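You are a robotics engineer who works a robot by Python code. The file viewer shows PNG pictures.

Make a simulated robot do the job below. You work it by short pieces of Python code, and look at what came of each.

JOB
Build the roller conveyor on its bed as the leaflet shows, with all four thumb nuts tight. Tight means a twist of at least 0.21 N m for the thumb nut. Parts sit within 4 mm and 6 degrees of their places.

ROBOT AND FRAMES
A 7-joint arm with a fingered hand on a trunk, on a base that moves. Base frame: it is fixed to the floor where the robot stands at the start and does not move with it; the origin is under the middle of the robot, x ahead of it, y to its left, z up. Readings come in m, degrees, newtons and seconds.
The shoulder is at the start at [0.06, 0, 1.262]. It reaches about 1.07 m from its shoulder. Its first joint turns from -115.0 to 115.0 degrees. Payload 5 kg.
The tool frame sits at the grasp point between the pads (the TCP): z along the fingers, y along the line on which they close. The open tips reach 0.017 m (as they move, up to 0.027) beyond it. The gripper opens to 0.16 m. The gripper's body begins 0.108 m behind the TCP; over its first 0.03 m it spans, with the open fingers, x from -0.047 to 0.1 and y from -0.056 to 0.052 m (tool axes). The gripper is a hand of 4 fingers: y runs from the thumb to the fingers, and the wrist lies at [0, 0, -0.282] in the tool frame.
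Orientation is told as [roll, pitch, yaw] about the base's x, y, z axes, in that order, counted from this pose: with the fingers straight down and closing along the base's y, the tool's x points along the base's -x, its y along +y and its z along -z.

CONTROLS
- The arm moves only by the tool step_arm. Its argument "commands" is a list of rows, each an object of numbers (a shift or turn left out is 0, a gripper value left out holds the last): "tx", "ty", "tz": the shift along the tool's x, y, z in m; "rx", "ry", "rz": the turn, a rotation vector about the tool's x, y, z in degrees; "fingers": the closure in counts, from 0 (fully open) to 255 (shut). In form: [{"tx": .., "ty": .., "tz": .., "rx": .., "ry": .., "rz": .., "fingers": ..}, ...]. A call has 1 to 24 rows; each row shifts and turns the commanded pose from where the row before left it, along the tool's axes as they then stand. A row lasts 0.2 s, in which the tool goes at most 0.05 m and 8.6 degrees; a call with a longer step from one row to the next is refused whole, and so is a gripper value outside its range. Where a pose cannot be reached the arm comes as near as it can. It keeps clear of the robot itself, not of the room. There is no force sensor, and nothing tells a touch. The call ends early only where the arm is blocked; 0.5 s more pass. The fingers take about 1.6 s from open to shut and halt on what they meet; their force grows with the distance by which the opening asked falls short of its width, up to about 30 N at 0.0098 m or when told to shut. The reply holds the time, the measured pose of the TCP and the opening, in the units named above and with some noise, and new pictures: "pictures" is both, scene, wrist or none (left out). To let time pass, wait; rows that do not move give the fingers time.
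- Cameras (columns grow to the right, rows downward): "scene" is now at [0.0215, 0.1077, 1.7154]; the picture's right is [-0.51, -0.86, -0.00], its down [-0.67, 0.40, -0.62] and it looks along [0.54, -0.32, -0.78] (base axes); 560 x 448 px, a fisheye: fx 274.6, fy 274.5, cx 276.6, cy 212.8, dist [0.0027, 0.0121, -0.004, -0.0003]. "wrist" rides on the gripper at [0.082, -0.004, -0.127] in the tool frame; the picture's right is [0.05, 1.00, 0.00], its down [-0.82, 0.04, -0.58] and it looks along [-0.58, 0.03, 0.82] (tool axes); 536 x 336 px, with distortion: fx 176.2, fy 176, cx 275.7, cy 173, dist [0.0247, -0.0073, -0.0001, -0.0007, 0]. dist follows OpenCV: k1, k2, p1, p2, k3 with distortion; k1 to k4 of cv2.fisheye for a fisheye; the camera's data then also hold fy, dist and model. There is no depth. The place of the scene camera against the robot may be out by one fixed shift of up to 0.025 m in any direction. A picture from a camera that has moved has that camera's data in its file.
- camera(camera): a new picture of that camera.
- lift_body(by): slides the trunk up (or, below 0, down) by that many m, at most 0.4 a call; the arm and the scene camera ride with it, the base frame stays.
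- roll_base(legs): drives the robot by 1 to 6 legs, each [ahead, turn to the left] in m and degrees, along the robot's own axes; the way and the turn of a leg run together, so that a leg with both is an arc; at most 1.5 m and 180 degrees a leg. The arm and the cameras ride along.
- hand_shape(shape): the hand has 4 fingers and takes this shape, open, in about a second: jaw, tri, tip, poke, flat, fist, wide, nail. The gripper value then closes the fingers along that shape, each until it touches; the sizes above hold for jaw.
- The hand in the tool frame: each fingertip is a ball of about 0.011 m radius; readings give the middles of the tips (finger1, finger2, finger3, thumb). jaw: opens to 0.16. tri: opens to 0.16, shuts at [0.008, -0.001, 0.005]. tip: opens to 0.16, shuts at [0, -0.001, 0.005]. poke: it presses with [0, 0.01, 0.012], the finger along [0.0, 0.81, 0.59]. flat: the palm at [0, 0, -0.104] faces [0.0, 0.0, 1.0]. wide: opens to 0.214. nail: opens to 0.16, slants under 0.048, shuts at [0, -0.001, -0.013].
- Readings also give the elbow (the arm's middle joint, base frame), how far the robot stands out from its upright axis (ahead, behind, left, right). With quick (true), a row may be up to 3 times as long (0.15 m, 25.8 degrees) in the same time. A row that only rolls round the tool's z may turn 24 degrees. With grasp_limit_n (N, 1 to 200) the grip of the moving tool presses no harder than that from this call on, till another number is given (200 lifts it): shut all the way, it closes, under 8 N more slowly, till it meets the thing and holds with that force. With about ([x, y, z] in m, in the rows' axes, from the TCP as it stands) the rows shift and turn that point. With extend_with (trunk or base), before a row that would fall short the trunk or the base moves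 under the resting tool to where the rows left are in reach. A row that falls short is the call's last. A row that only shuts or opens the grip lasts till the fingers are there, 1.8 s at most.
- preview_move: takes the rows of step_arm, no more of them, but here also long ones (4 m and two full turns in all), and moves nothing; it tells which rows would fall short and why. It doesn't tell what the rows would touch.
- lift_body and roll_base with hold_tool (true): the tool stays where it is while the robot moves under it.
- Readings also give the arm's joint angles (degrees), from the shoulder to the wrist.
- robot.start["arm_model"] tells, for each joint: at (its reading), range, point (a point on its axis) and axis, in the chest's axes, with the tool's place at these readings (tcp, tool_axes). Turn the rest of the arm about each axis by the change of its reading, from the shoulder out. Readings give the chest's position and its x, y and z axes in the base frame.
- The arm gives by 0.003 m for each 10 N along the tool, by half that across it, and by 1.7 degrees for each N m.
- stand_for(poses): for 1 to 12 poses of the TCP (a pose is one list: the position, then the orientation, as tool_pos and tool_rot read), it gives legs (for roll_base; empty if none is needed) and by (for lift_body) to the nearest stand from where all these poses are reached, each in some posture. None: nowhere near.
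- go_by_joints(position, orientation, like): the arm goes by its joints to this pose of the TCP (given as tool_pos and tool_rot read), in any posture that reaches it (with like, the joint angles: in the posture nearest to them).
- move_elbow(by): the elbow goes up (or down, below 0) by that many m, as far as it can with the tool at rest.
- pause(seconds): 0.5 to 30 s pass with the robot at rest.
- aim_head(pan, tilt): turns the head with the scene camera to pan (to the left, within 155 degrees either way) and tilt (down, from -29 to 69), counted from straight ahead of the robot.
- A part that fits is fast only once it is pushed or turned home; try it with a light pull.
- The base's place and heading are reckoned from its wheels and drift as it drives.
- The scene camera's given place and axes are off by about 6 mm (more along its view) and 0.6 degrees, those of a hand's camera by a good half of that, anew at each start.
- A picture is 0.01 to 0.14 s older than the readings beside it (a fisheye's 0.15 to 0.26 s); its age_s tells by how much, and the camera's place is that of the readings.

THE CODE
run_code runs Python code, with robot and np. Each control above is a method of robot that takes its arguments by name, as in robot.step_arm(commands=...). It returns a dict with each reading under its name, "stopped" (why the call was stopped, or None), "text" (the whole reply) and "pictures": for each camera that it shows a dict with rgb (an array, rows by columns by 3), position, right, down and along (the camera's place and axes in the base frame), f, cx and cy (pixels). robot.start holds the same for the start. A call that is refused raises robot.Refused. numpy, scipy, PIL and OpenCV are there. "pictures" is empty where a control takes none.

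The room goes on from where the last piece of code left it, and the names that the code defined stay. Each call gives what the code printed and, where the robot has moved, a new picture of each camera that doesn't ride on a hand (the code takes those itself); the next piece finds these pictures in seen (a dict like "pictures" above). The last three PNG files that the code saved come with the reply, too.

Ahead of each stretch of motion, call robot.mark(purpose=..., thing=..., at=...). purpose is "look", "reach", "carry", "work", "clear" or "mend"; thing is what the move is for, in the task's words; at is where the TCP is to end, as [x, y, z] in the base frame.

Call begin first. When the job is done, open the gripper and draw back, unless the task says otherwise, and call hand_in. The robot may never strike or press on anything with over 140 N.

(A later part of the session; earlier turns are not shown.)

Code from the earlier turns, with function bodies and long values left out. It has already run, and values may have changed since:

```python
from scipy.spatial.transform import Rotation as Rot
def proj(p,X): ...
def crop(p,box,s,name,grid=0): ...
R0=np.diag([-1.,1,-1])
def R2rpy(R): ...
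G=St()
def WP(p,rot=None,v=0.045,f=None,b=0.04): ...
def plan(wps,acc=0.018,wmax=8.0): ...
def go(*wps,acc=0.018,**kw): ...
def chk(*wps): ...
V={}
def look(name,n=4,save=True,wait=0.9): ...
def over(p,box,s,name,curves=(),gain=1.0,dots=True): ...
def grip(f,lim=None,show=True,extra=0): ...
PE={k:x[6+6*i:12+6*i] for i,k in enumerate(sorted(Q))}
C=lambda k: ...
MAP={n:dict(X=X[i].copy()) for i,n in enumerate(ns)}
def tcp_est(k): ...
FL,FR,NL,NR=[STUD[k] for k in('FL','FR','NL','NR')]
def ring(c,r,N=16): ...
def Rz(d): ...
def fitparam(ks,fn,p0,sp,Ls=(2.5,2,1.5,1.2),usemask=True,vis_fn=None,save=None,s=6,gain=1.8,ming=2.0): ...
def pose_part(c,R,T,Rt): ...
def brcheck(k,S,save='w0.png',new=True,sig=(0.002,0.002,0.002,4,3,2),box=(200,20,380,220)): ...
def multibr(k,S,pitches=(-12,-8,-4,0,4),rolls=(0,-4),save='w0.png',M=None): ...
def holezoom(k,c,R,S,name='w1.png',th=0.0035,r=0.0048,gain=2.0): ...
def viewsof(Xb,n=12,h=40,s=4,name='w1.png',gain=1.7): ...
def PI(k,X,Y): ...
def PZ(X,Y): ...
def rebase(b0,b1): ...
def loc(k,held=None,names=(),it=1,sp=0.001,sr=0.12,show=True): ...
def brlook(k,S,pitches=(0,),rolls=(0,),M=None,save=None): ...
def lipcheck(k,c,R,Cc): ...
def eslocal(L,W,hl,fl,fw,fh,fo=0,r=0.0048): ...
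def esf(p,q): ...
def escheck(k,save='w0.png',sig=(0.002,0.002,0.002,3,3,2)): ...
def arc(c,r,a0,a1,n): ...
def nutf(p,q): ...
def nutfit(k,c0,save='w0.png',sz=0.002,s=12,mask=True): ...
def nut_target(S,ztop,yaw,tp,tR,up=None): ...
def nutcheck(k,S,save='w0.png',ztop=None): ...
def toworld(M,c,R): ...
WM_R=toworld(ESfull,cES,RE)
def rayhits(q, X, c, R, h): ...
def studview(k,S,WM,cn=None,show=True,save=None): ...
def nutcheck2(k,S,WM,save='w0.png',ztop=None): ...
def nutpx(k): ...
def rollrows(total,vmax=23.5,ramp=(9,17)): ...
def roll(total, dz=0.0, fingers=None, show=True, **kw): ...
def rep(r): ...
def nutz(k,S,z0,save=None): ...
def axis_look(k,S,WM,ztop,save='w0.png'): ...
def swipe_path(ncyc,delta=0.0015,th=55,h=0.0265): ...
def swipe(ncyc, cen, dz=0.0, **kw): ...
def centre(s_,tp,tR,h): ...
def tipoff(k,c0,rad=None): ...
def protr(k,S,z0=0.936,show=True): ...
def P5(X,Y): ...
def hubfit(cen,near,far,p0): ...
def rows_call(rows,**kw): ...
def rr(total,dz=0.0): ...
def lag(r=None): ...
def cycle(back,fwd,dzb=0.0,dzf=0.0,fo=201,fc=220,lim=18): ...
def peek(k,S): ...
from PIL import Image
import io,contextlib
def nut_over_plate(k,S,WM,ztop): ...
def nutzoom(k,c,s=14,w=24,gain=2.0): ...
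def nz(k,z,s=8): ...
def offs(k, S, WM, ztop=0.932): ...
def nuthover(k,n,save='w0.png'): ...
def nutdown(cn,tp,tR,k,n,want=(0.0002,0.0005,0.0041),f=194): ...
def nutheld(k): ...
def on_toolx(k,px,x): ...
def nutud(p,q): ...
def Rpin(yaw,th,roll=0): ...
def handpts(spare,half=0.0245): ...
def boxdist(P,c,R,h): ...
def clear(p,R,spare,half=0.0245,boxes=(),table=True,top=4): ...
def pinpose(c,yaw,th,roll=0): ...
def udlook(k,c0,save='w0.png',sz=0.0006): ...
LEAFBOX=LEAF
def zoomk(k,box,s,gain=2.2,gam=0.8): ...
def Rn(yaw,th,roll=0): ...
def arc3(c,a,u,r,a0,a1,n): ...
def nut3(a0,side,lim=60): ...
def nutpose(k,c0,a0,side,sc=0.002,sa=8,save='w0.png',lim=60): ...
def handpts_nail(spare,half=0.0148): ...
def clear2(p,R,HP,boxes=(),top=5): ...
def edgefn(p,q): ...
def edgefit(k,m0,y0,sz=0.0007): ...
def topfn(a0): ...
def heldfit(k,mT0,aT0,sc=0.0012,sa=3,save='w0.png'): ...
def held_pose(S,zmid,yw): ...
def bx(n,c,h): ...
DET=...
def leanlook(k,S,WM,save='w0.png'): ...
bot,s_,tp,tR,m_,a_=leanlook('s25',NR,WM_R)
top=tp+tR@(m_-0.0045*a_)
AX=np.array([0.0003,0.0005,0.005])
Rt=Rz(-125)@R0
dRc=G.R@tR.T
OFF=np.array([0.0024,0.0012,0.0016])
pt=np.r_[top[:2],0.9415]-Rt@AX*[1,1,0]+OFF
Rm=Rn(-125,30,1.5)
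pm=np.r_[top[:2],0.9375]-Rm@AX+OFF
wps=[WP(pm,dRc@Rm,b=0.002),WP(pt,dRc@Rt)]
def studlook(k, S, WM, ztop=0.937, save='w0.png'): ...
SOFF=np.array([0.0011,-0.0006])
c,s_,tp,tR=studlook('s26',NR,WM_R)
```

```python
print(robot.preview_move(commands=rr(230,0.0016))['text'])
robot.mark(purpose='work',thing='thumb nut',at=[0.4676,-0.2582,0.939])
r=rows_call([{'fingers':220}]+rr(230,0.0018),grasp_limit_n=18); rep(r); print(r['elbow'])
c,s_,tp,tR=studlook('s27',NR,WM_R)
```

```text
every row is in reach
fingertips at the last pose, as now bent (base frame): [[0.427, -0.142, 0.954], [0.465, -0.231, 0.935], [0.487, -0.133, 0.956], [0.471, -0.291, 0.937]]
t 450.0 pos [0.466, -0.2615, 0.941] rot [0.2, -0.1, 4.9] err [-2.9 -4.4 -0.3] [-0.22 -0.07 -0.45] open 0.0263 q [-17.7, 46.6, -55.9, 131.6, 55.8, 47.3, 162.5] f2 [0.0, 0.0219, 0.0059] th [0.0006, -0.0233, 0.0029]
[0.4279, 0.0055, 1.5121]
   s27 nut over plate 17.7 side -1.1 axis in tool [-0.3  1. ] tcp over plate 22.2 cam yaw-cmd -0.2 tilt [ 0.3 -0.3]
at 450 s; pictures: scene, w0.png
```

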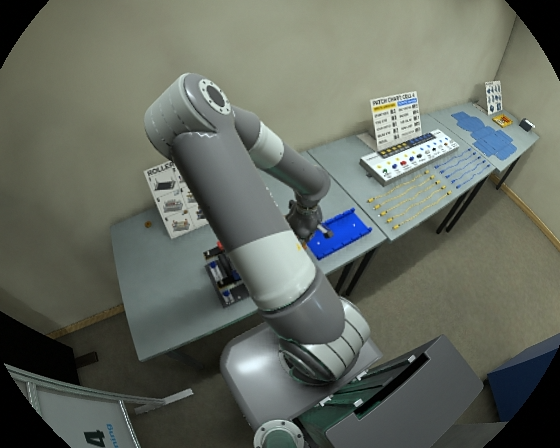

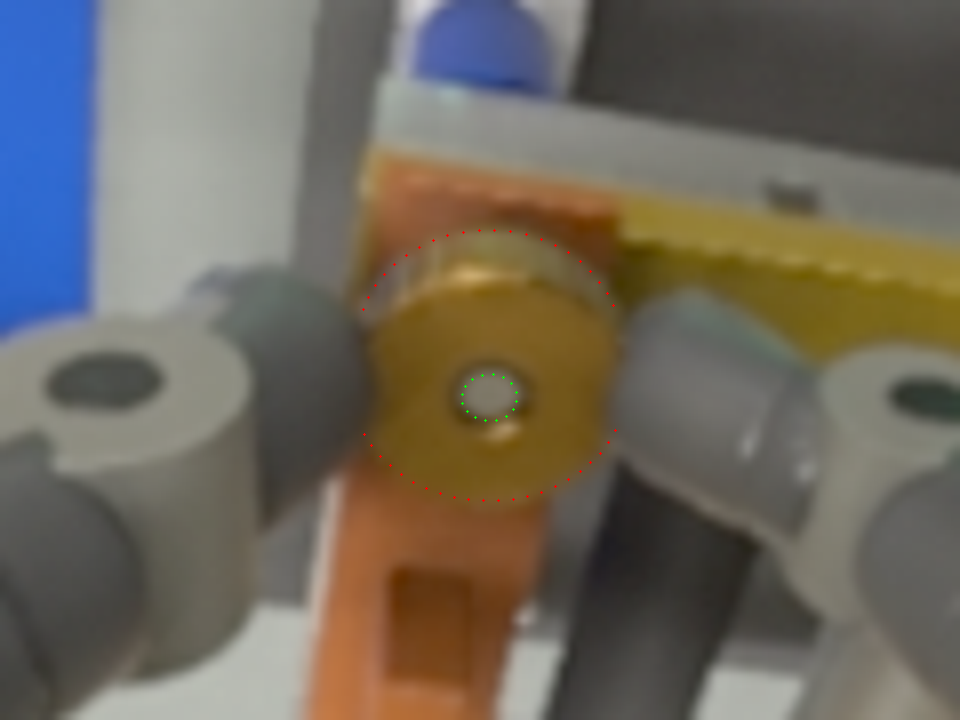

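```python
r=cycle(230,230,0.0008,0.0); c,s_,tp,tR=studlook('s28',NR,WM_R,0.935,save=None)
r=cycle(230,230); c,s_,tp,tR=studlook('s29',NR,WM_R,0.934)
```

```text
t 458.2 pos [0.4671, -0.2613, 0.9399] rot [0.3, 0.1, 4.8] err [-1.8 -4.2 -0.6] [-0.14  0.14 -0.55] open 0.0267 q [-17.9, 47.0, -56.0, 131.3, 55.7, 47.7, 162.8] f2 [0.0005, 0.022, 0.0058] th [-0.0001, -0.0236, 0.0028]
   s28 nut over plate 16.6 side -1.5 axis in tool [0.7 1.2] tcp over plate 20.7 cam yaw-cmd -0.26 tilt [ 0.2 -0.1]
t 465.8 pos [0.4683, -0.2604, 0.9402] rot [0.2, -0.2, 5.0] err [-0.6 -3.3 -0.3] [-0.21 -0.16 -0.35] open 0.025 q [-17.7, 46.7, -55.8, 131.5, 55.9, 47.3, 162.6] f2 [0.0005, 0.022, 0.0058] th [0.0003, -0.0255, 0.0041]
   s29 nut over plate 16.0 side -0.9 axis in tool [0.4 0.6] tcp over plate 22.1 cam yaw-cmd -0.26 tilt [ 0.3 -0.2]
at 466 s; pictures: scene, w0.png
```

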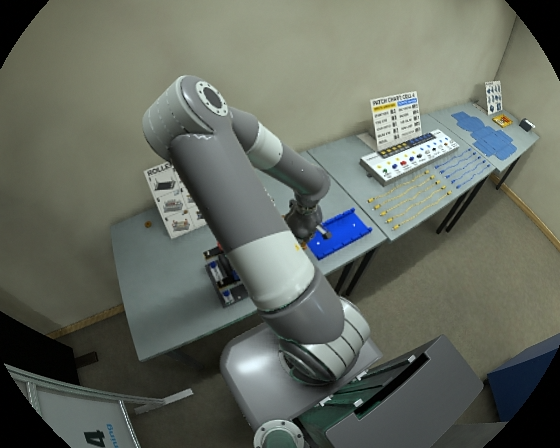

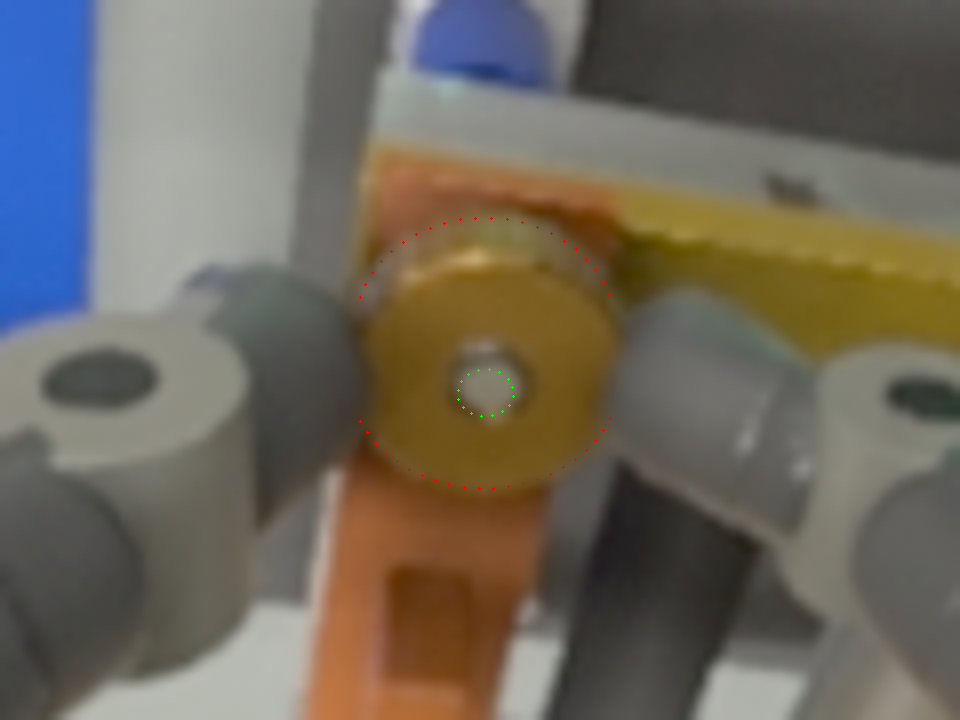

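```python
r=cycle(230,230,0.0007,0.0); c,s_,tp,tR=studlook('s30',NR,WM_R,0.933,save=None)
r=cycle(230,230); c,s_,tp,tR=studlook('s31',NR,WM_R,0.9325,save=None)
if lag()<0.0:
    r=cycle(230,230); c,s_,tp,tR=studlook('s32',NR,WM_R,0.932)
```

```text
t 473.3 pos [0.4681, -0.2606, 0.9394] rot [0.1, -0.1, 5.0] err [-0.8 -3.5 -0.4] [-0.32 -0.07 -0.35] open 0.0256 q [-17.9, 47.2, -55.9, 131.4, 56.4, 47.5, 162.3] f2 [0.0005, 0.022, 0.0058] th [0.0003, -0.0255, 0.0041]
   s30 nut over plate 15.3 side -1.4 axis in tool [0.2 0.9] tcp over plate 21.0 cam yaw-cmd -0.24 tilt [ 0.2 -0.2]
t 480.8 pos [0.4679, -0.2606, 0.9393] rot [0.0, 0.2, 4.8] err [-1.  -3.5 -0.5] [-0.44  0.22 -0.55] open 0.0252 q [-18.3, 47.5, -56.4, 131.4, 56.4, 47.9, 162.4] f2 [0.0005, 0.022, 0.0058] th [0.0003, -0.0255, 0.0041]
   s31 nut over plate 14.5 side -1.4 axis in tool [0.1 0.9] tcp over plate 20.6 cam yaw-cmd -0.2 tilt [-0.  -0.1]
t 488.4 pos [0.4679, -0.2603, 0.939] rot [0.1, 0.1, 5.2] err [-1.  -3.2 -0.8] [-0.34  0.12 -0.15] open 0.0243 q [-18.3, 47.5, -56.3, 131.4, 56.2, 47.9, 162.2] f2 [0.0005, 0.022, 0.0058] th [0.0003, -0.0255, 0.0041]
   s32 nut over plate 13.7 side -1.2 axis in tool [-0.3  0.6] tcp over plate 20.3 cam yaw-cmd -0.1 tilt [ 0.1 -0. ]
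at 488 s; pictures: scene, w0.png
```

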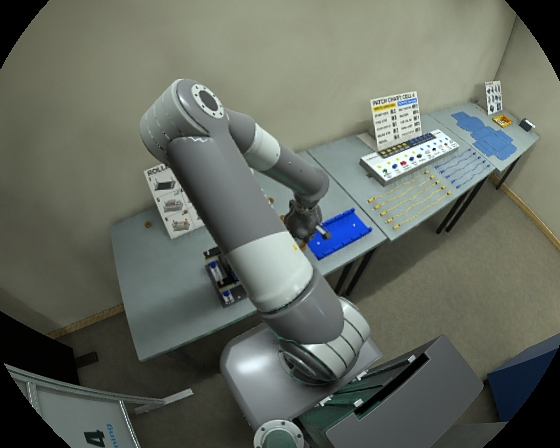

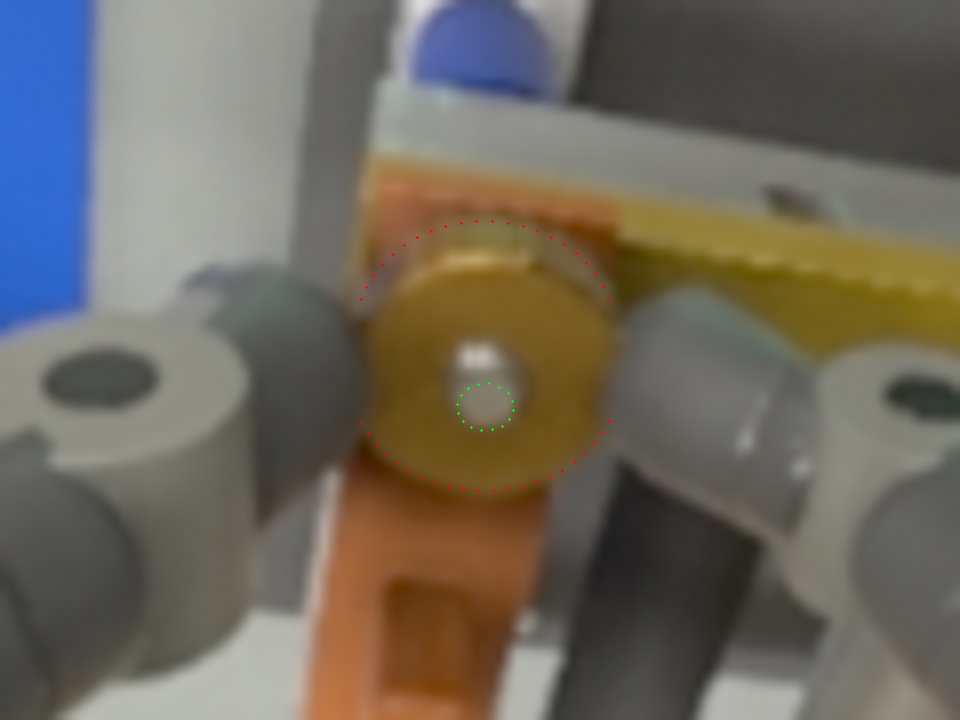

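```python
robot.mark(purpose='work',thing='thumb nut',at=[0.4676,-0.2582,0.935])
rows=rr(-215); acc=0; late=[]
for i,w_ in enumerate(rows):
    acc+=-w_['rz']
    if acc>140: late.append(i)
for i in late: rows[i]['tz']=0.0034/len(late)
r=rows_call([{'fingers':201}]+rows+[{},{'fingers':255}],grasp_limit_n=25); rep(r)
c,s_,tp,tR=studlook('s33',NR,WM_R,0.932,save=None)
r=rows_call(rr(58)); rep(r)
c,s_,tp,tR=studlook('s34',NR,WM_R,0.932)
```

```text
t 493.1 pos [0.4663, -0.2622, 0.9356] rot [0.4, -0.3, -140.4] err [-2.6 -5.2 -0.8] [-0.93 -0.01 -0.75] open 0.0262 q [25.2, 30.2, -7.2, 131.7, 4.7, 21.2, 3.8] f2 [0.0005, 0.022, 0.0058] th [0.0005, -0.0243, 0.0037]
   s33 nut over plate 15.5 side -0.6 axis in tool [3.6 0.2] tcp over plate 14.5 cam yaw-cmd -0.57 tilt [ 0.3 -0.2]
t 494.6 pos [0.4662, -0.2606, 0.9349] rot [0.2, -0.1, 162.2] err [-2.7 -3.6 -1.5] [-0.59  0.17 -0.15] open 0.0259 q [14.5, 31.6, -18.8, 131.6, 22.1, 23.7, 44.3] f2 [-0.0003, 0.0215, 0.0054] th [-0.0006, -0.0236, 0.0028]
   s34 nut over plate 16.6 side -0.0 axis in tool [1.4 0.5] tcp over plate 17.1 cam yaw-cmd 0.02 tilt [ 0.2 -0.1]
at 495 s; pictures: scene, w0.png
```

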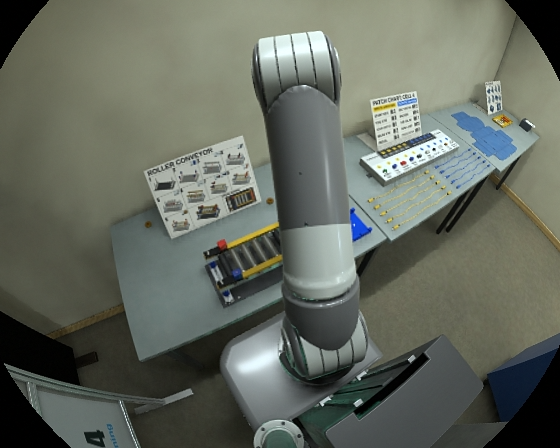

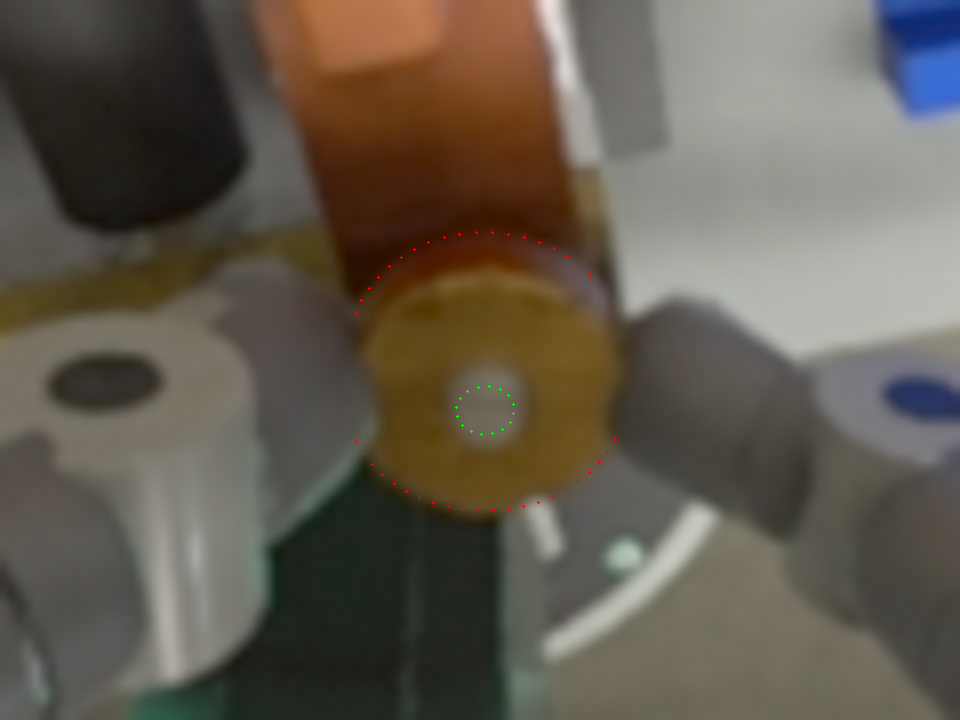

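```python
r=rows_call([{'rz':a} for a in (7,11,7)]); rep(r)
c,s_,tp,tR=studlook('s35',NR,WM_R,0.932)
Image.fromarray(np.hstack([zoomk(k,(245,140,305,190),9,1.8) for k in ['s33','s34','s35']])).save('w1.png')
```

```text
t 495.4 pos [0.4664, -0.2601, 0.935] rot [0.1, -0.4, 137.2] err [-2.5 -3.1 -1.4] [-0.23  0.38 -0.15] open 0.0259 q [9.0, 32.9, -25.0, 131.3, 29.8, 26.4, 61.1] f2 [0.0001, 0.0223, 0.0047] th [-0.0006, -0.0236, 0.0028]
   s35 nut over plate 15.2 side 0.3 axis in tool [3.3 1. ] tcp over plate 14.1 cam yaw-cmd -0.06 tilt [ 0.  -0.4]
at 495 s; pictures: scene, w0.png, w1.png
```

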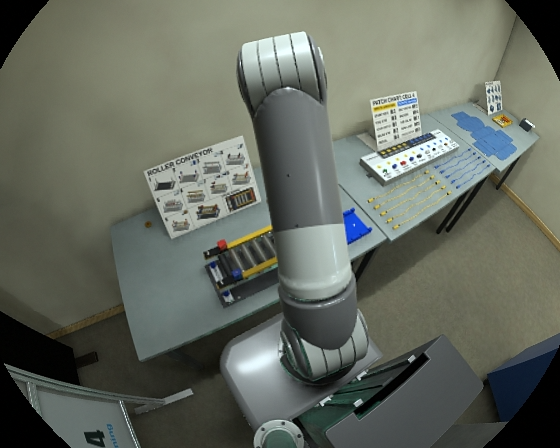

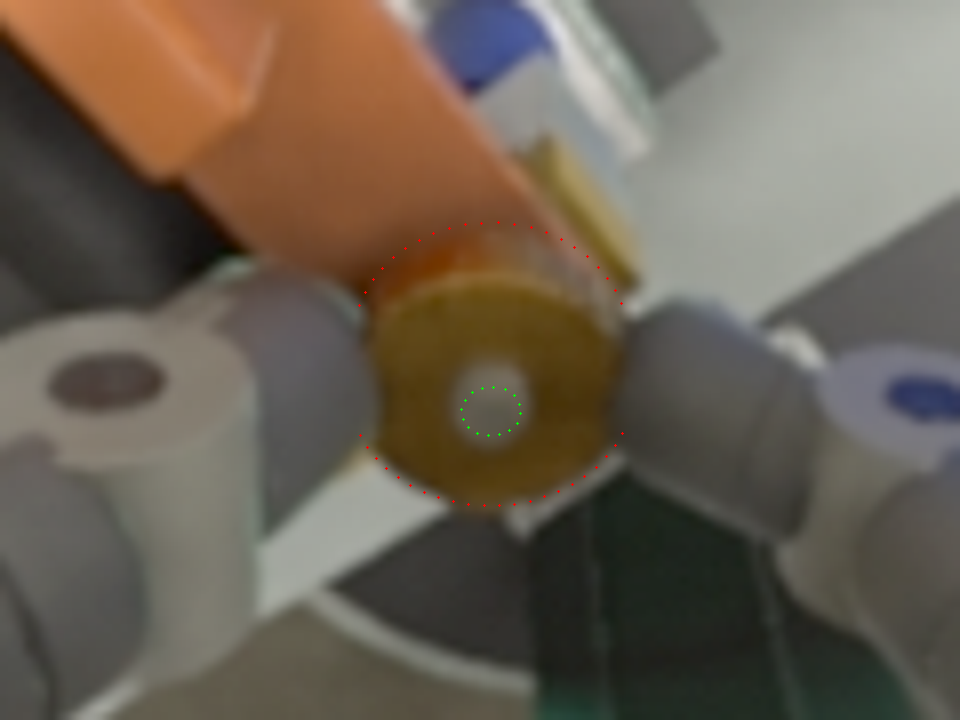

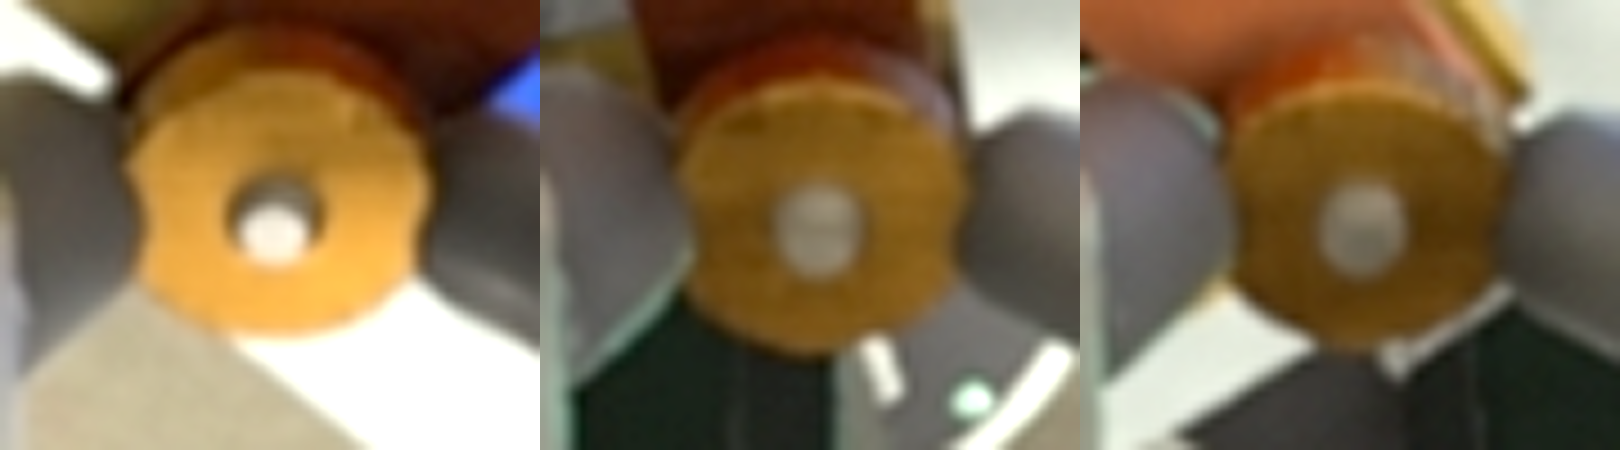

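```python
r=rows_call([{'fingers':201}]+rr(-80)+[{},{'fingers':255}],grasp_limit_n=25); rep(r)
c,s_,tp,tR=studlook('s36',NR,WM_R,0.932,save=None)
r=rows_call(rr(54)); rep(r)
c,s_,tp,tR=studlook('s37',NR,WM_R,0.932,save=None)
Image.fromarray(np.hstack([zoomk(k,(245,140,305,190),9,1.8) for k in ['s34','s36','s37']])).save('w1.png')
```

```text
t 499.1 pos [0.4663, -0.2615, 0.936] rot [0.3, -0.3, -143.2] err [-2.6 -4.5 -0.4] [-0.85  0.08 -0.55] open 0.0264 q [25.4, 30.3, -6.9, 131.5, 4.3, 21.4, 7.0] f2 [-0.0001, 0.0231, 0.0062] th [-0.0003, -0.0247, 0.004]
   s36 nut over plate 14.7 side -0.7 axis in tool [2.7 0.1] tcp over plate 13.5 cam yaw-cmd -0.42 tilt [ 0.2 -0.1]
t 500.5 pos [0.4686, -0.2609, 0.9355] rot [0.0, -0.3, 163.0] err [-0.3 -3.9 -0.9] [-0.34  0.3  -0.35] open 0.0253 q [14.0, 31.8, -19.5, 131.3, 22.7, 24.4, 42.6] f2 [-0.0005, 0.0215, 0.0057] th [-0.0003, -0.0247, 0.004]
   s37 nut over plate 16.5 side -0.2 axis in tool [0.2 0.8] tcp over plate 17.6 cam yaw-cmd -0.26 tilt [-0.1 -0.2]
at 500 s; pictures: scene, w1.png
```

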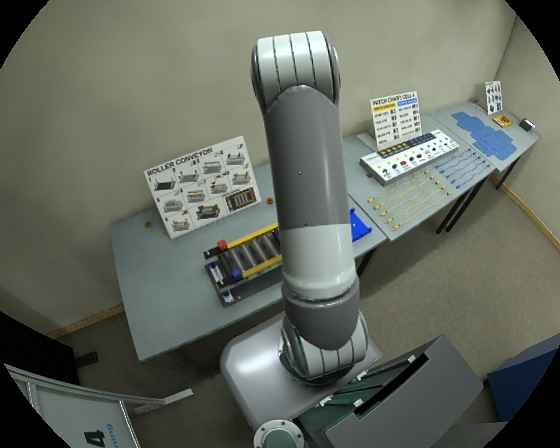

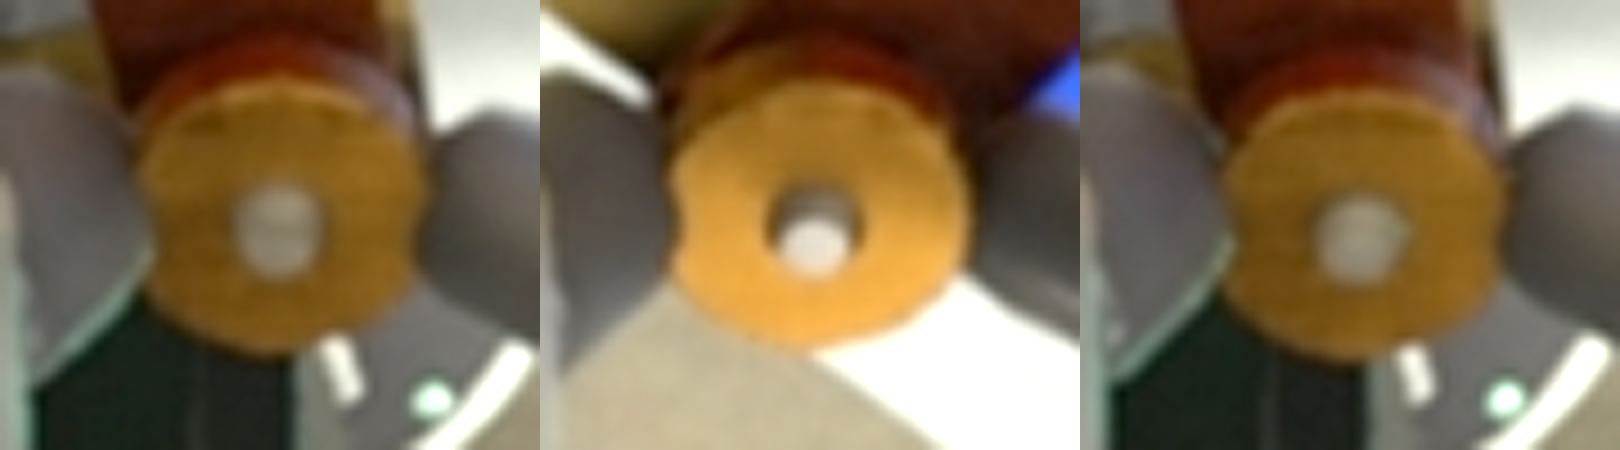

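```python
r=rows_call([{'rz':a} for a in (7,12,7)]); rep(r)
c,s_,tp,tR=studlook('s38',NR,WM_R,0.932,save=None)
Image.fromarray(np.hstack([zoomk(k,(245,140,305,190),9,1.8) for k in ['s35','s37','s38']])).save('w1.png')
```

```text
t 501.4 pos [0.4689, -0.2611, 0.9357] rot [0.2, -0.3, 137.2] err [ 0.  -4.1 -0.7] [-0.37  0.37 -0.15] open 0.0247 q [7.8, 33.2, -26.2, 131.1, 30.5, 26.8, 60.6] f2 [-0.0005, 0.0215, 0.0057] th [-0.0002, -0.0238, 0.0026]
   s38 nut over plate 15.8 side -0.6 axis in tool [1.7 2. ] tcp over plate 14.3 cam yaw-cmd -0.01 tilt [ 0.2 -0.3]
at 501 s; pictures: scene, w1.png
```

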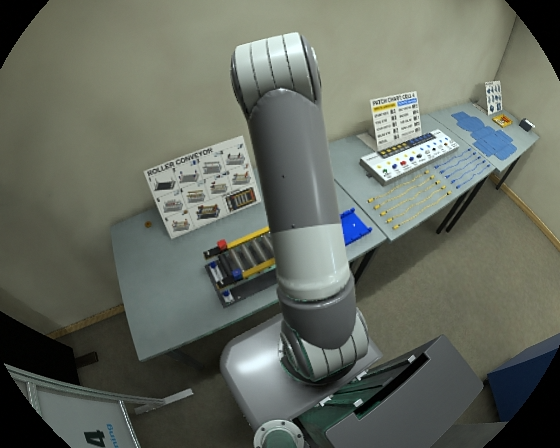

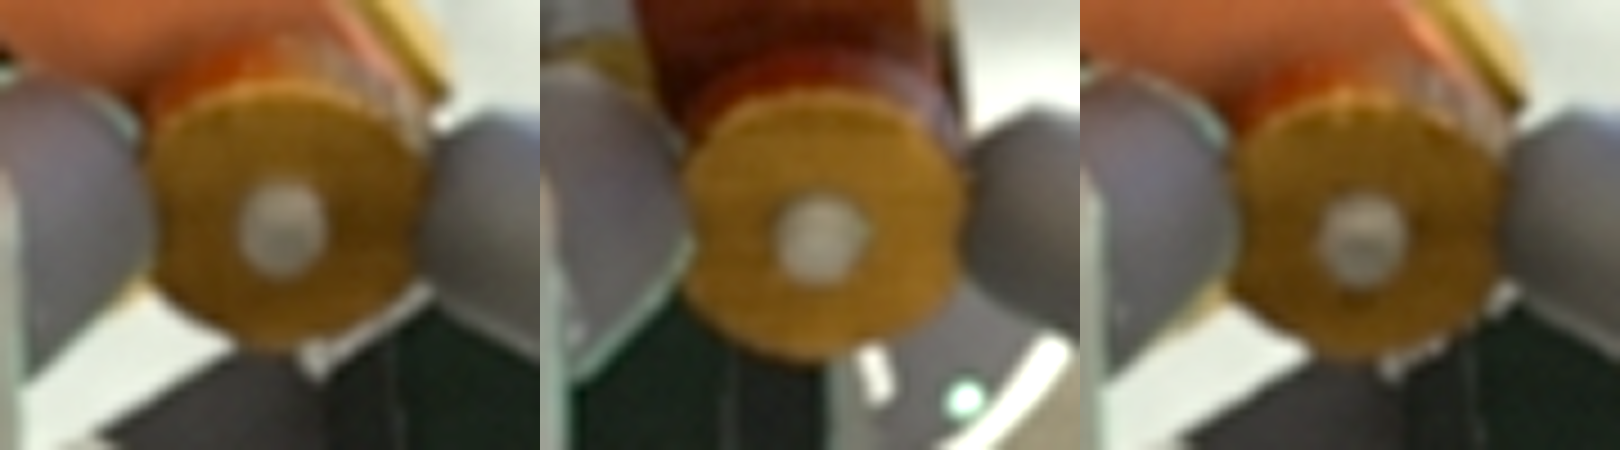

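```python
r=rows_call([{'fingers':201}]+rr(-80)+[{},{'fingers':255}],grasp_limit_n=25); rep(r)
c,s_,tp,tR=studlook('s39',NR,WM_R,0.932,save=None)
r=rows_call(rr(54)); rep(r)
c,s_,tp,tR=studlook('s40',NR,WM_R,0.932,save=None)
Image.fromarray(np.vstack([np.hstack([zoomk(k,(245,140,305,190),9,1.8) for k in ks]) for ks in (['s33','s36','s39'],['s34','s37','s40'])])).save('w1.png')
```

```text
t 504.8 pos [0.4687, -0.2613, 0.9359] rot [0.1, 0.0, -143.1] err [-0.2 -4.3 -0.5] [-0.51 -0.04 -0.45] open 0.0223 q [25.5, 30.3, -7.0, 131.5, 5.6, 21.6, 5.3] f2 [-0.0004, 0.023, 0.0071] th [-0.0006, -0.0251, 0.0038]
   s39 nut over plate 14.4 side -0.4 axis in tool [ 1.8 -0.2] tcp over plate 14.0 cam yaw-cmd -0.27 tilt [0.1 0.1]
t 506.3 pos [0.4702, -0.262, 0.9363] rot [0.0, 0.0, 163.3] err [ 1.3 -5.  -0.1] [-0.43  0.02 -0.05] open 0.022 q [13.5, 31.8, -19.8, 131.2, 23.9, 24.3, 41.4] f2 [0.0, 0.0219, 0.0066] th [-0.0003, -0.0232, 0.0038]
   s40 nut over plate 17.7 side -0.3 axis in tool [-2.2  1. ] tcp over plate 17.6 cam yaw-cmd 0.18 tilt [-0.1  0.1]
at 506 s; pictures: scene, w1.png
```

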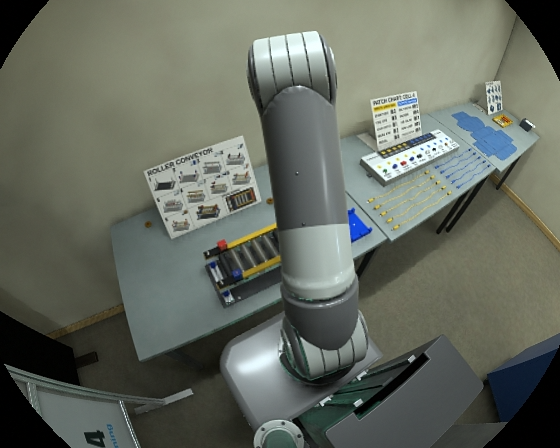

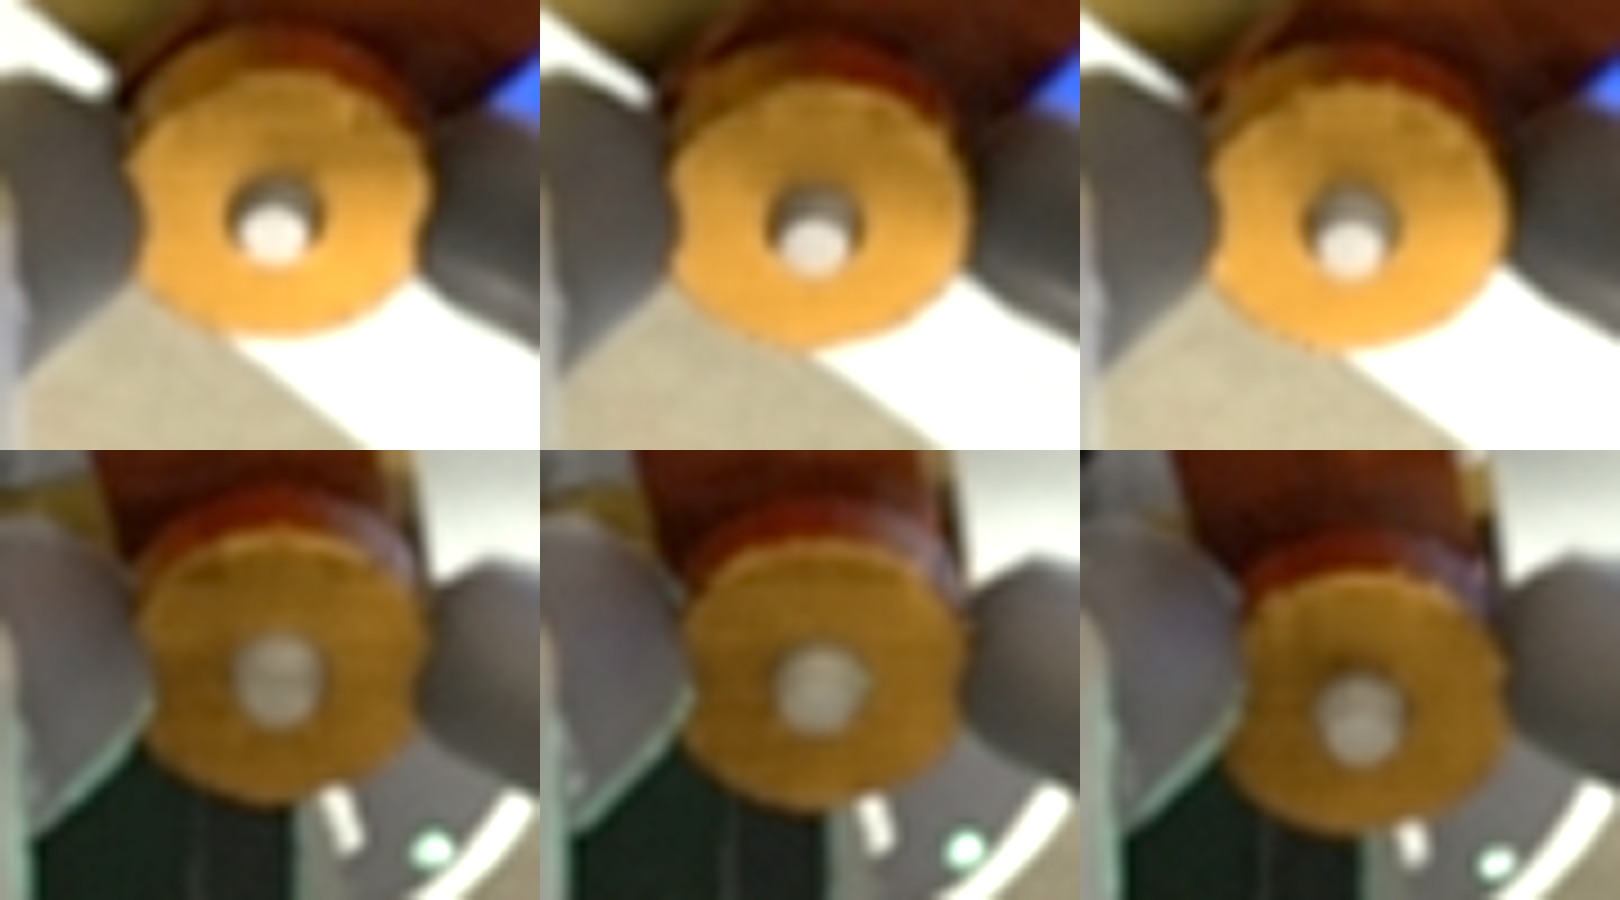

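```python
r=rows_call([{'rz':a} for a in (5,8,5)]); rep(r)
c,s_,tp,tR=studlook('s41',NR,WM_R,0.932,save=None)
Image.fromarray(np.hstack([zoomk(k,(245,140,305,190),9,1.8) for k in ['s38','s40','s41']])).save('w1.png')
```

```text
t 507.3 pos [0.4683, -0.2606, 0.9354] rot [0.3, 0.1, 145.3] err [-0.6 -3.6 -1. ] [-0.73  0.1  -0.05] open 0.0222 q [9.0, 32.8, -24.6, 131.3, 29.4, 25.6, 54.0] f2 [0.0, 0.0219, 0.0066] th [-0.0002, -0.024, 0.0037]
   s41 nut over plate 14.1 side -0.6 axis in tool [-0.2  2. ] tcp over plate 13.4 cam yaw-cmd 0.12 tilt [0.2 0.1]
at 507 s; pictures: scene, w1.png
```

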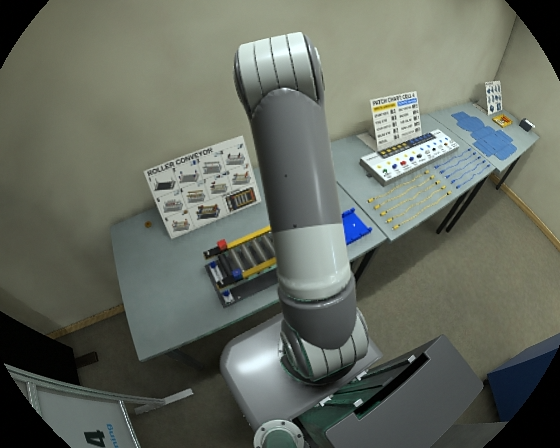

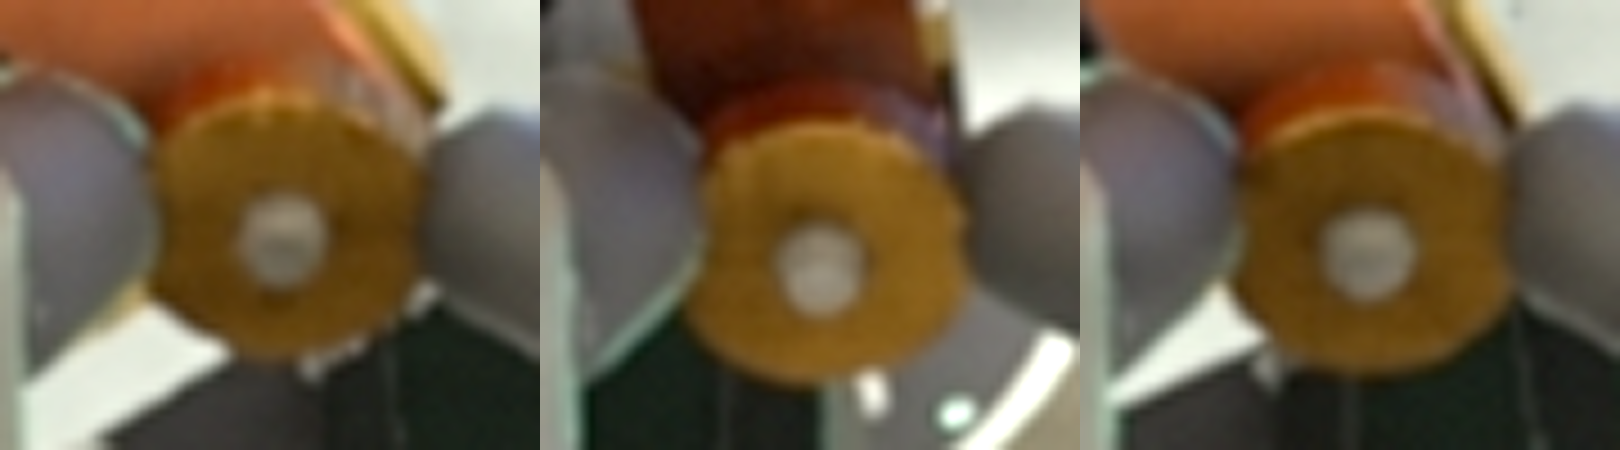

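```python
from scipy.ndimage import map_coordinates
def vedge(im,x0,x1,y0,y1,sign):
    xs=np.arange(x0,x1+.01,0.5); ys=np.arange(y0,y1,0.05)
    pr=np.mean([map_coordinates(im,[ys,np.full_like(ys,x)],order=3) for x in xs],0); g=sign*np.gradient(pr); w=np.clip(g-0.5*g.max(),0,None); return (w*ys).sum()/w.sum()
for k in ['s26','s33','s36','s39']:
    im=V[k]['rgb'].astype(float); B=im[...,2]
    sub_=B[158:174,268:283]; w=np.clip(sub_-0.75*sub_.max(),0,None); cy=(w.sum(1)*np.arange(158,174)).sum()/w.sum(); cx=(w.sum(0)*np.arange(268,283)).sum()/w.sum()
    e1=vedge(B,cx+1,cx+5,cy+7,cy+16,1); e2=vedge(B,cx-1,cx+1,cy+1,cy+7,-1)
    print(k,round(cx,2),round(cy,2),'rim-tip',round(e1-cy,2),'rim - tip edge',round(e1-e2,2))
look('s42',32,save=False,wait=0.1); PE['s42']=PE['s41'].copy()
def unwrap(k,c,zs=(-0.007,-0.005,-0.003,-0.001,0.0),half=75):
    q=C(k); a=np.arctan2(*(q['position']-c)[[1,0]]); t=np.radians(np.arange(-half,half,0.5)); im=V[k]['rgb'].astype(float).mean(2); out=[]
    for z in zs:
        P=proj(q,np.c_[c[0]+0.0149*np.cos(a+t),c[1]+0.0149*np.sin(a+t),np.full(len(t),c[2]+z)]); out.append(map_coordinates(im,[P[:,1],P[:,0]],order=3))
    return np.degrees(t),np.array(out),np.degrees(a)
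from scipy.ndimage import gaussian_filter1d
def ridges(k,c,show=True):
    t,U,a=unwrap(k,c); U=U-gaussian_filter1d(U,20,axis=1); win=np.hanning(len(t))
    ns=np.arange(14,60); S=np.array([[abs((u*win*np.exp(-1j*n*np.radians(t))).sum())/win.sum()*2 for n in ns] for u in U])
    if show:
        for s in S: print(k,'best n',ns[np.argsort(-s)[:4]],np.round(np.sort(-s)[:4]*-1,2))
    return t,U
t,U=ridges('s42',c)
Image.fromarray(zoomk('s42',(250,140,305,190),16,2.2)).save('w1.png')
```

```text
s26 275.62 163.48 rim-tip 13.92 rim - tip edge 10.69
s33 275.13 165.74 rim-tip 11.2 rim - tip edge 8.1
s36 275.31 166.79 rim-tip 10.96 rim - tip edge 7.7
s39 274.8 167.14 rim-tip 10.94 rim - tip edge 7.79
s42 best n [14 15 22 21] [2.09 1.43 1.31 1.21]
s42 best n [14 22 18 19] [0.7  0.66 0.65 0.61]
s42 best n [17 16 18 31] [0.66 0.61 0.48 0.43]
s42 best n [18 17 19 22] [0.82 0.81 0.57 0.56]
s42 best n [23 22 24 14] [0.98 0.89 0.8  0.72]
at 507 s; pictures: w1.png
```

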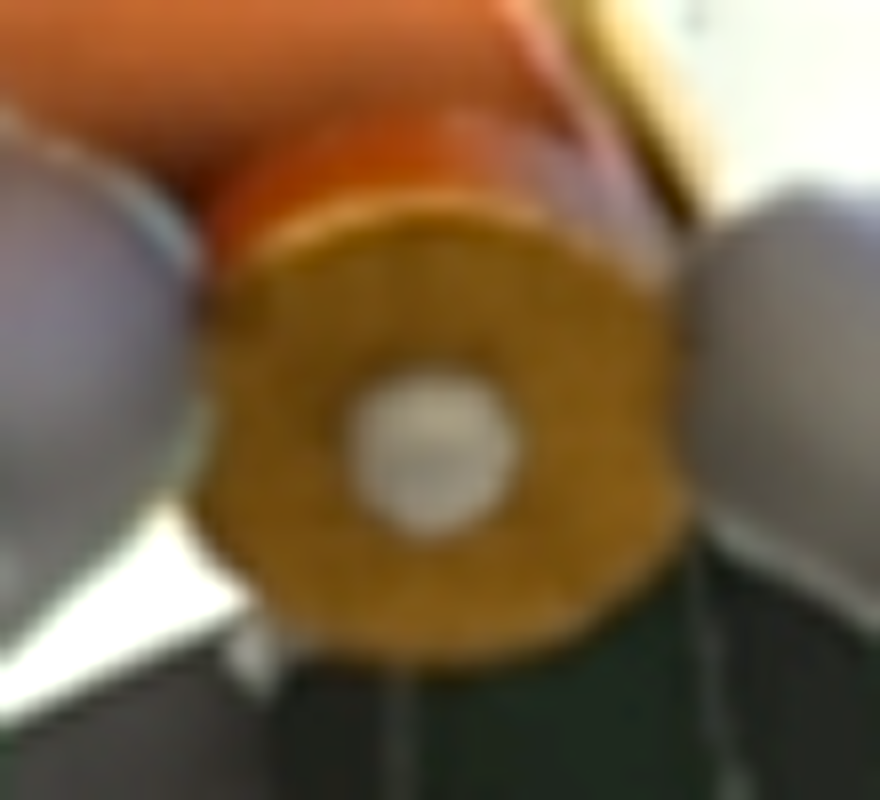

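```python
r=rows_call([{'fingers':199}]+rr(-42)+[{},{'fingers':255},{}],grasp_limit_n=28); rep(r)
c,s_,tp,tR=studlook('s43',NR,WM_R,0.932,save=None)
r=rows_call([{'rz':a} for a in (5,10,10,10,5)]); rep(r)
c,s_,tp,tR=studlook('s44',NR,WM_R,0.932,save=None)
Image.fromarray(np.hstack([zoomk(k,(245,140,305,190),9,1.8) for k in ['s43','s44']])).save('w1.png')
```

```text
t 511.0 pos [0.469, -0.2595, 0.9355] rot [0.1, -0.1, -173.0] err [ 0.1 -2.5 -0.9] [-0.54  0.1  -0.35] open 0.0248 q [18.5, 31.0, -14.5, 131.5, 16.6, 22.7, 25.0] f2 [-0.0004, 0.0215, 0.006] th [0.0005, -0.025, 0.0034]
   s43 nut over plate 17.0 side 0.3 axis in tool [0.4 1.1] tcp over plate 16.7 cam yaw-cmd -0.21 tilt [0.1 0.1]
t 512.4 pos [0.4726, -0.2649, 0.937] rot [0.2, 0.3, 147.3] err [ 3.7 -7.9  0.6] [-0.76 -0.13 -0.05] open 0.0242 q [10.8, 32.5, -22.9, 130.8, 27.1, 25.2, 54.1] f2 [0.0005, 0.021, 0.0056] th [0.0001, -0.0238, 0.0031]
   s44 nut over plate 14.6 side -0.4 axis in tool [-5.5  1.4] tcp over plate 14.3 cam yaw-cmd 0.24 tilt [0.2 0.3]
at 512 s; pictures: scene, w1.png
```

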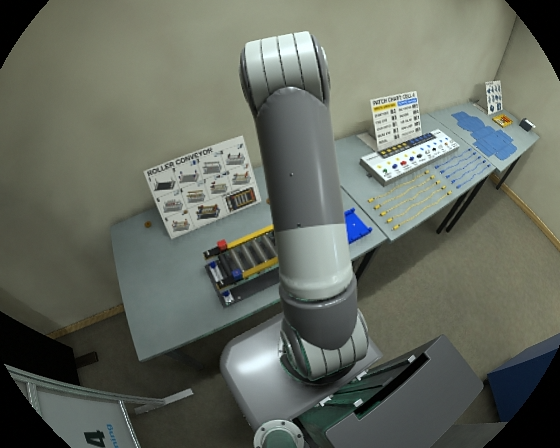

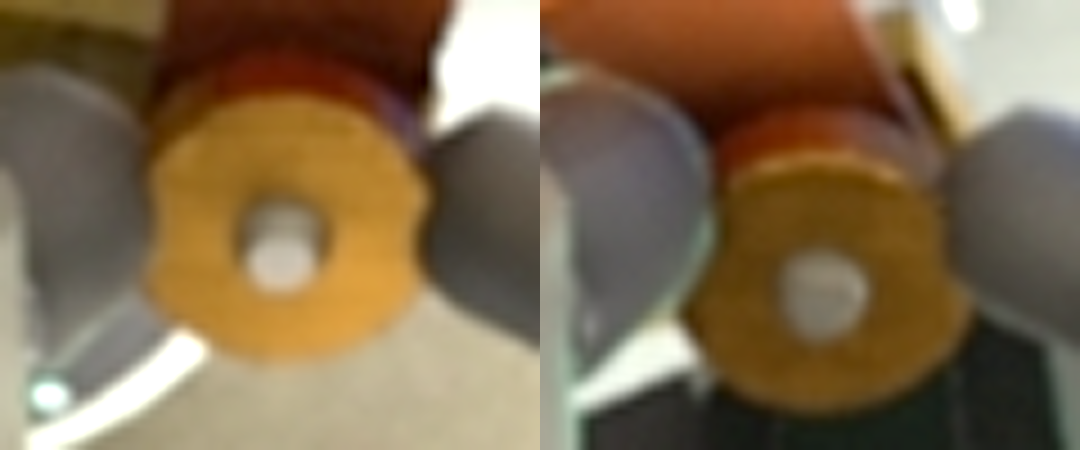

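```python
LFT=[bx('blockN',[0.4773,-0.024,0.931],[0.0105,0.014,0.015]),bx('blockF',[0.5993,-0.029,0.931],[0.0105,0.014,0.015]),bx('plN',[0.4785,0.003,0.915],[0.0125,0.042,0.002]),bx('plF',[0.6005,-0.002,0.915],[0.0125,0.042,0.002]),
     bx('studFL',[0.6017,0.0268,0.927],[0.004,0.004,0.010]),bx('nutNR',[0.4676,-0.2582,0.927],[0.015,0.015,0.010]),bx('rail',[0.5346,-0.1157,0.81],[0.10,0.17,0.012])]
ALL=DET+LFT+[LEAFBOX]
OFF=np.array([0.0025,0.0015,0.0012])
nA_=np.r_[MAP['nA']['X'][:2],0.8142]
PNK=np.array([0,-0.0003,-0.0008])      # the nut's top centre in the tool, nails 3.5 to 4 mm under the top
Ra=Rz(-280)@R0; pa=nA_-Ra@PNK
print(clear2(pa,Ra,handpts_nail(0,0.028),ALL,6)); print(clear2(pa,Ra,handpts_nail(1,0.0225),ALL,6))
class T_: pass
sv=(G.p.copy(),G.R.copy(),G.f); G.p=G.p+[0,0,0.036]
wps=[WP(np.array([0.62,-0.305,0.972])+OFF,Rz(-255)@R0,f=120,b=0.05),WP(pa+OFF+[-0.012,0,0.135],Ra,f=195,b=0.035),WP(pa+OFF+[0,0,0.05],Ra,f=203,b=0.02),WP(pa+OFF+[0,0,0.024],Ra,v=0.015,f=203)]
ps=plan(wps); print([clear2(p_-OFF,R_,handpts_nail(0,0.011+0.08*(1-f_/255)),ALL,1)[0] for p_,R_,f_ in ps])
G.p,G.R,G.f=sv; chk(WP(G.p+[0,0,0.036]),*wps)
```

```text
[('table-thtip', 13.9), ('table-ftip', 13.9), ('table-sptip', 16.5), ('leaf-th2', 16.8), ('leaf-th', 17.0), ('leaf-thtip', 19.7)]
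[('table-sptip', -3.1), ('table-sp', 12.8), ('table-thtip', 13.9), ('table-ftip', 13.9), ('leaf-th', 16.0), ('leaf-th2', 16.8)]
[('nutNR-ftip', 35.2), ('fin-thtip', 31.2), ('fin-thtip', 31.1), ('nutFR-thtip', 35.7), ('nutFR-thtip', 36.1), ('nutFR-ftip', 50.6), ('fin-sptip', 46.0), ('fin-sptip', 34.3), ('nutFR-sptip', 24.1), ('nutFR-sptip', 28.3), ('nutFR-sptip', 41.6), ('leaf-th2', 27.3), ('leaf-th', 20.9), ('leaf-th', 18.0), ('leaf-th', 17.1)]
15 rows: every row is in reach
fingertips at the last pose, as now bent (base frame): [[0.682, -0.335, 0.833], [0.761, -0.319, 0.831], [0.694, -0.276, 0.833], [0.805, -0.326, 0.834]]
at 512 s; pictures: scene
```

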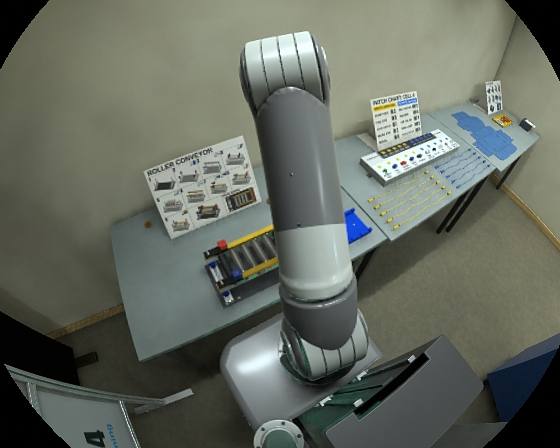

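```python
robot.mark(purpose='clear',thing='thumb nut',at=[0.4676,-0.2582,0.98])
r=rows_call([{'fingers':197}]); rep(r)
go(WP(G.p+[0,0,0.045],None,v=0.035),show=False)
robot.mark(purpose='reach',thing='thumb nut',at=[0.7815,-0.3187,0.8135])
r=robot.hand_shape(shape='nail'); G.f=0
wps=[WP(np.array([0.62,-0.305,0.98])+OFF,Rz(-255)@R0,f=175,b=0.05),WP(pa+OFF+[-0.012,0,0.14],Ra,f=201,b=0.035),WP(pa+OFF+[0,0,0.05],Ra,f=201,b=0.02),WP(pa+OFF+[0,0,0.024],Ra,v=0.015,f=201)]
go(*wps)
cn,tp,tR=nuthover('t1','nA'); crop(V['t1'],(0,0,536,336),2,'w1.png')
```

```text
t 513.9 pos [0.4679, -0.2605, 0.9349] rot [0.2, -0.2, 147.1] err [-1.  -3.5 -1.5] [-0.49  0.29 -0.25] open 0.0372 q [10.5, 32.4, -23.0, 131.4, 27.1, 25.3, 54.3] f2 [0.0005, 0.0289, 0.0061] th [0.0009, -0.0311, 0.004]
t 519.7 pos [0.7821, -0.3232, 0.8358] rot [0.2, 0.5, 79.6] open 0.0318 stop None
  q [2.5, 78.3, -40.5, 60.5, 30.8, 66.4, 127.2] base [0.0779, -0.0524, -0.1] chest [0.0778, -0.0531, 1.2629]
  tips [[0.03, 0.1237, -0.0142], [-0.0001, 0.0275, -0.0122], [-0.0297, 0.1218, -0.0113], [0.0011, -0.0296, -0.0125]]
  rows 15 meas-cmd mm [-1.6 -6.  -2.8] deg [-0.46  0.29 -0.4 ]
t1 located ['nA'] 14 edges 0 mm [ 1.11  1.8  -0.63] deg [ 0.08 -0.12  0.23] res [0.48] 0.28
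p [0.7811, -0.319, 0.8138, 0.015, 0.0082, 0.0041] sd [0.0001, 0.0004, 0.0006, 0.0, 0.0006, 0.0002] med 0.15
nut [ 0.7811 -0.319   0.8138] in tool [-0.0005  0.003   0.0223] true tcp [ 0.7841 -0.3198  0.8361] true-cmd [ 0.4 -2.6 -2.5] [ 0.1   0.41 79.77]
at 520 s; pictures: scene, w0.png, w1.png
```

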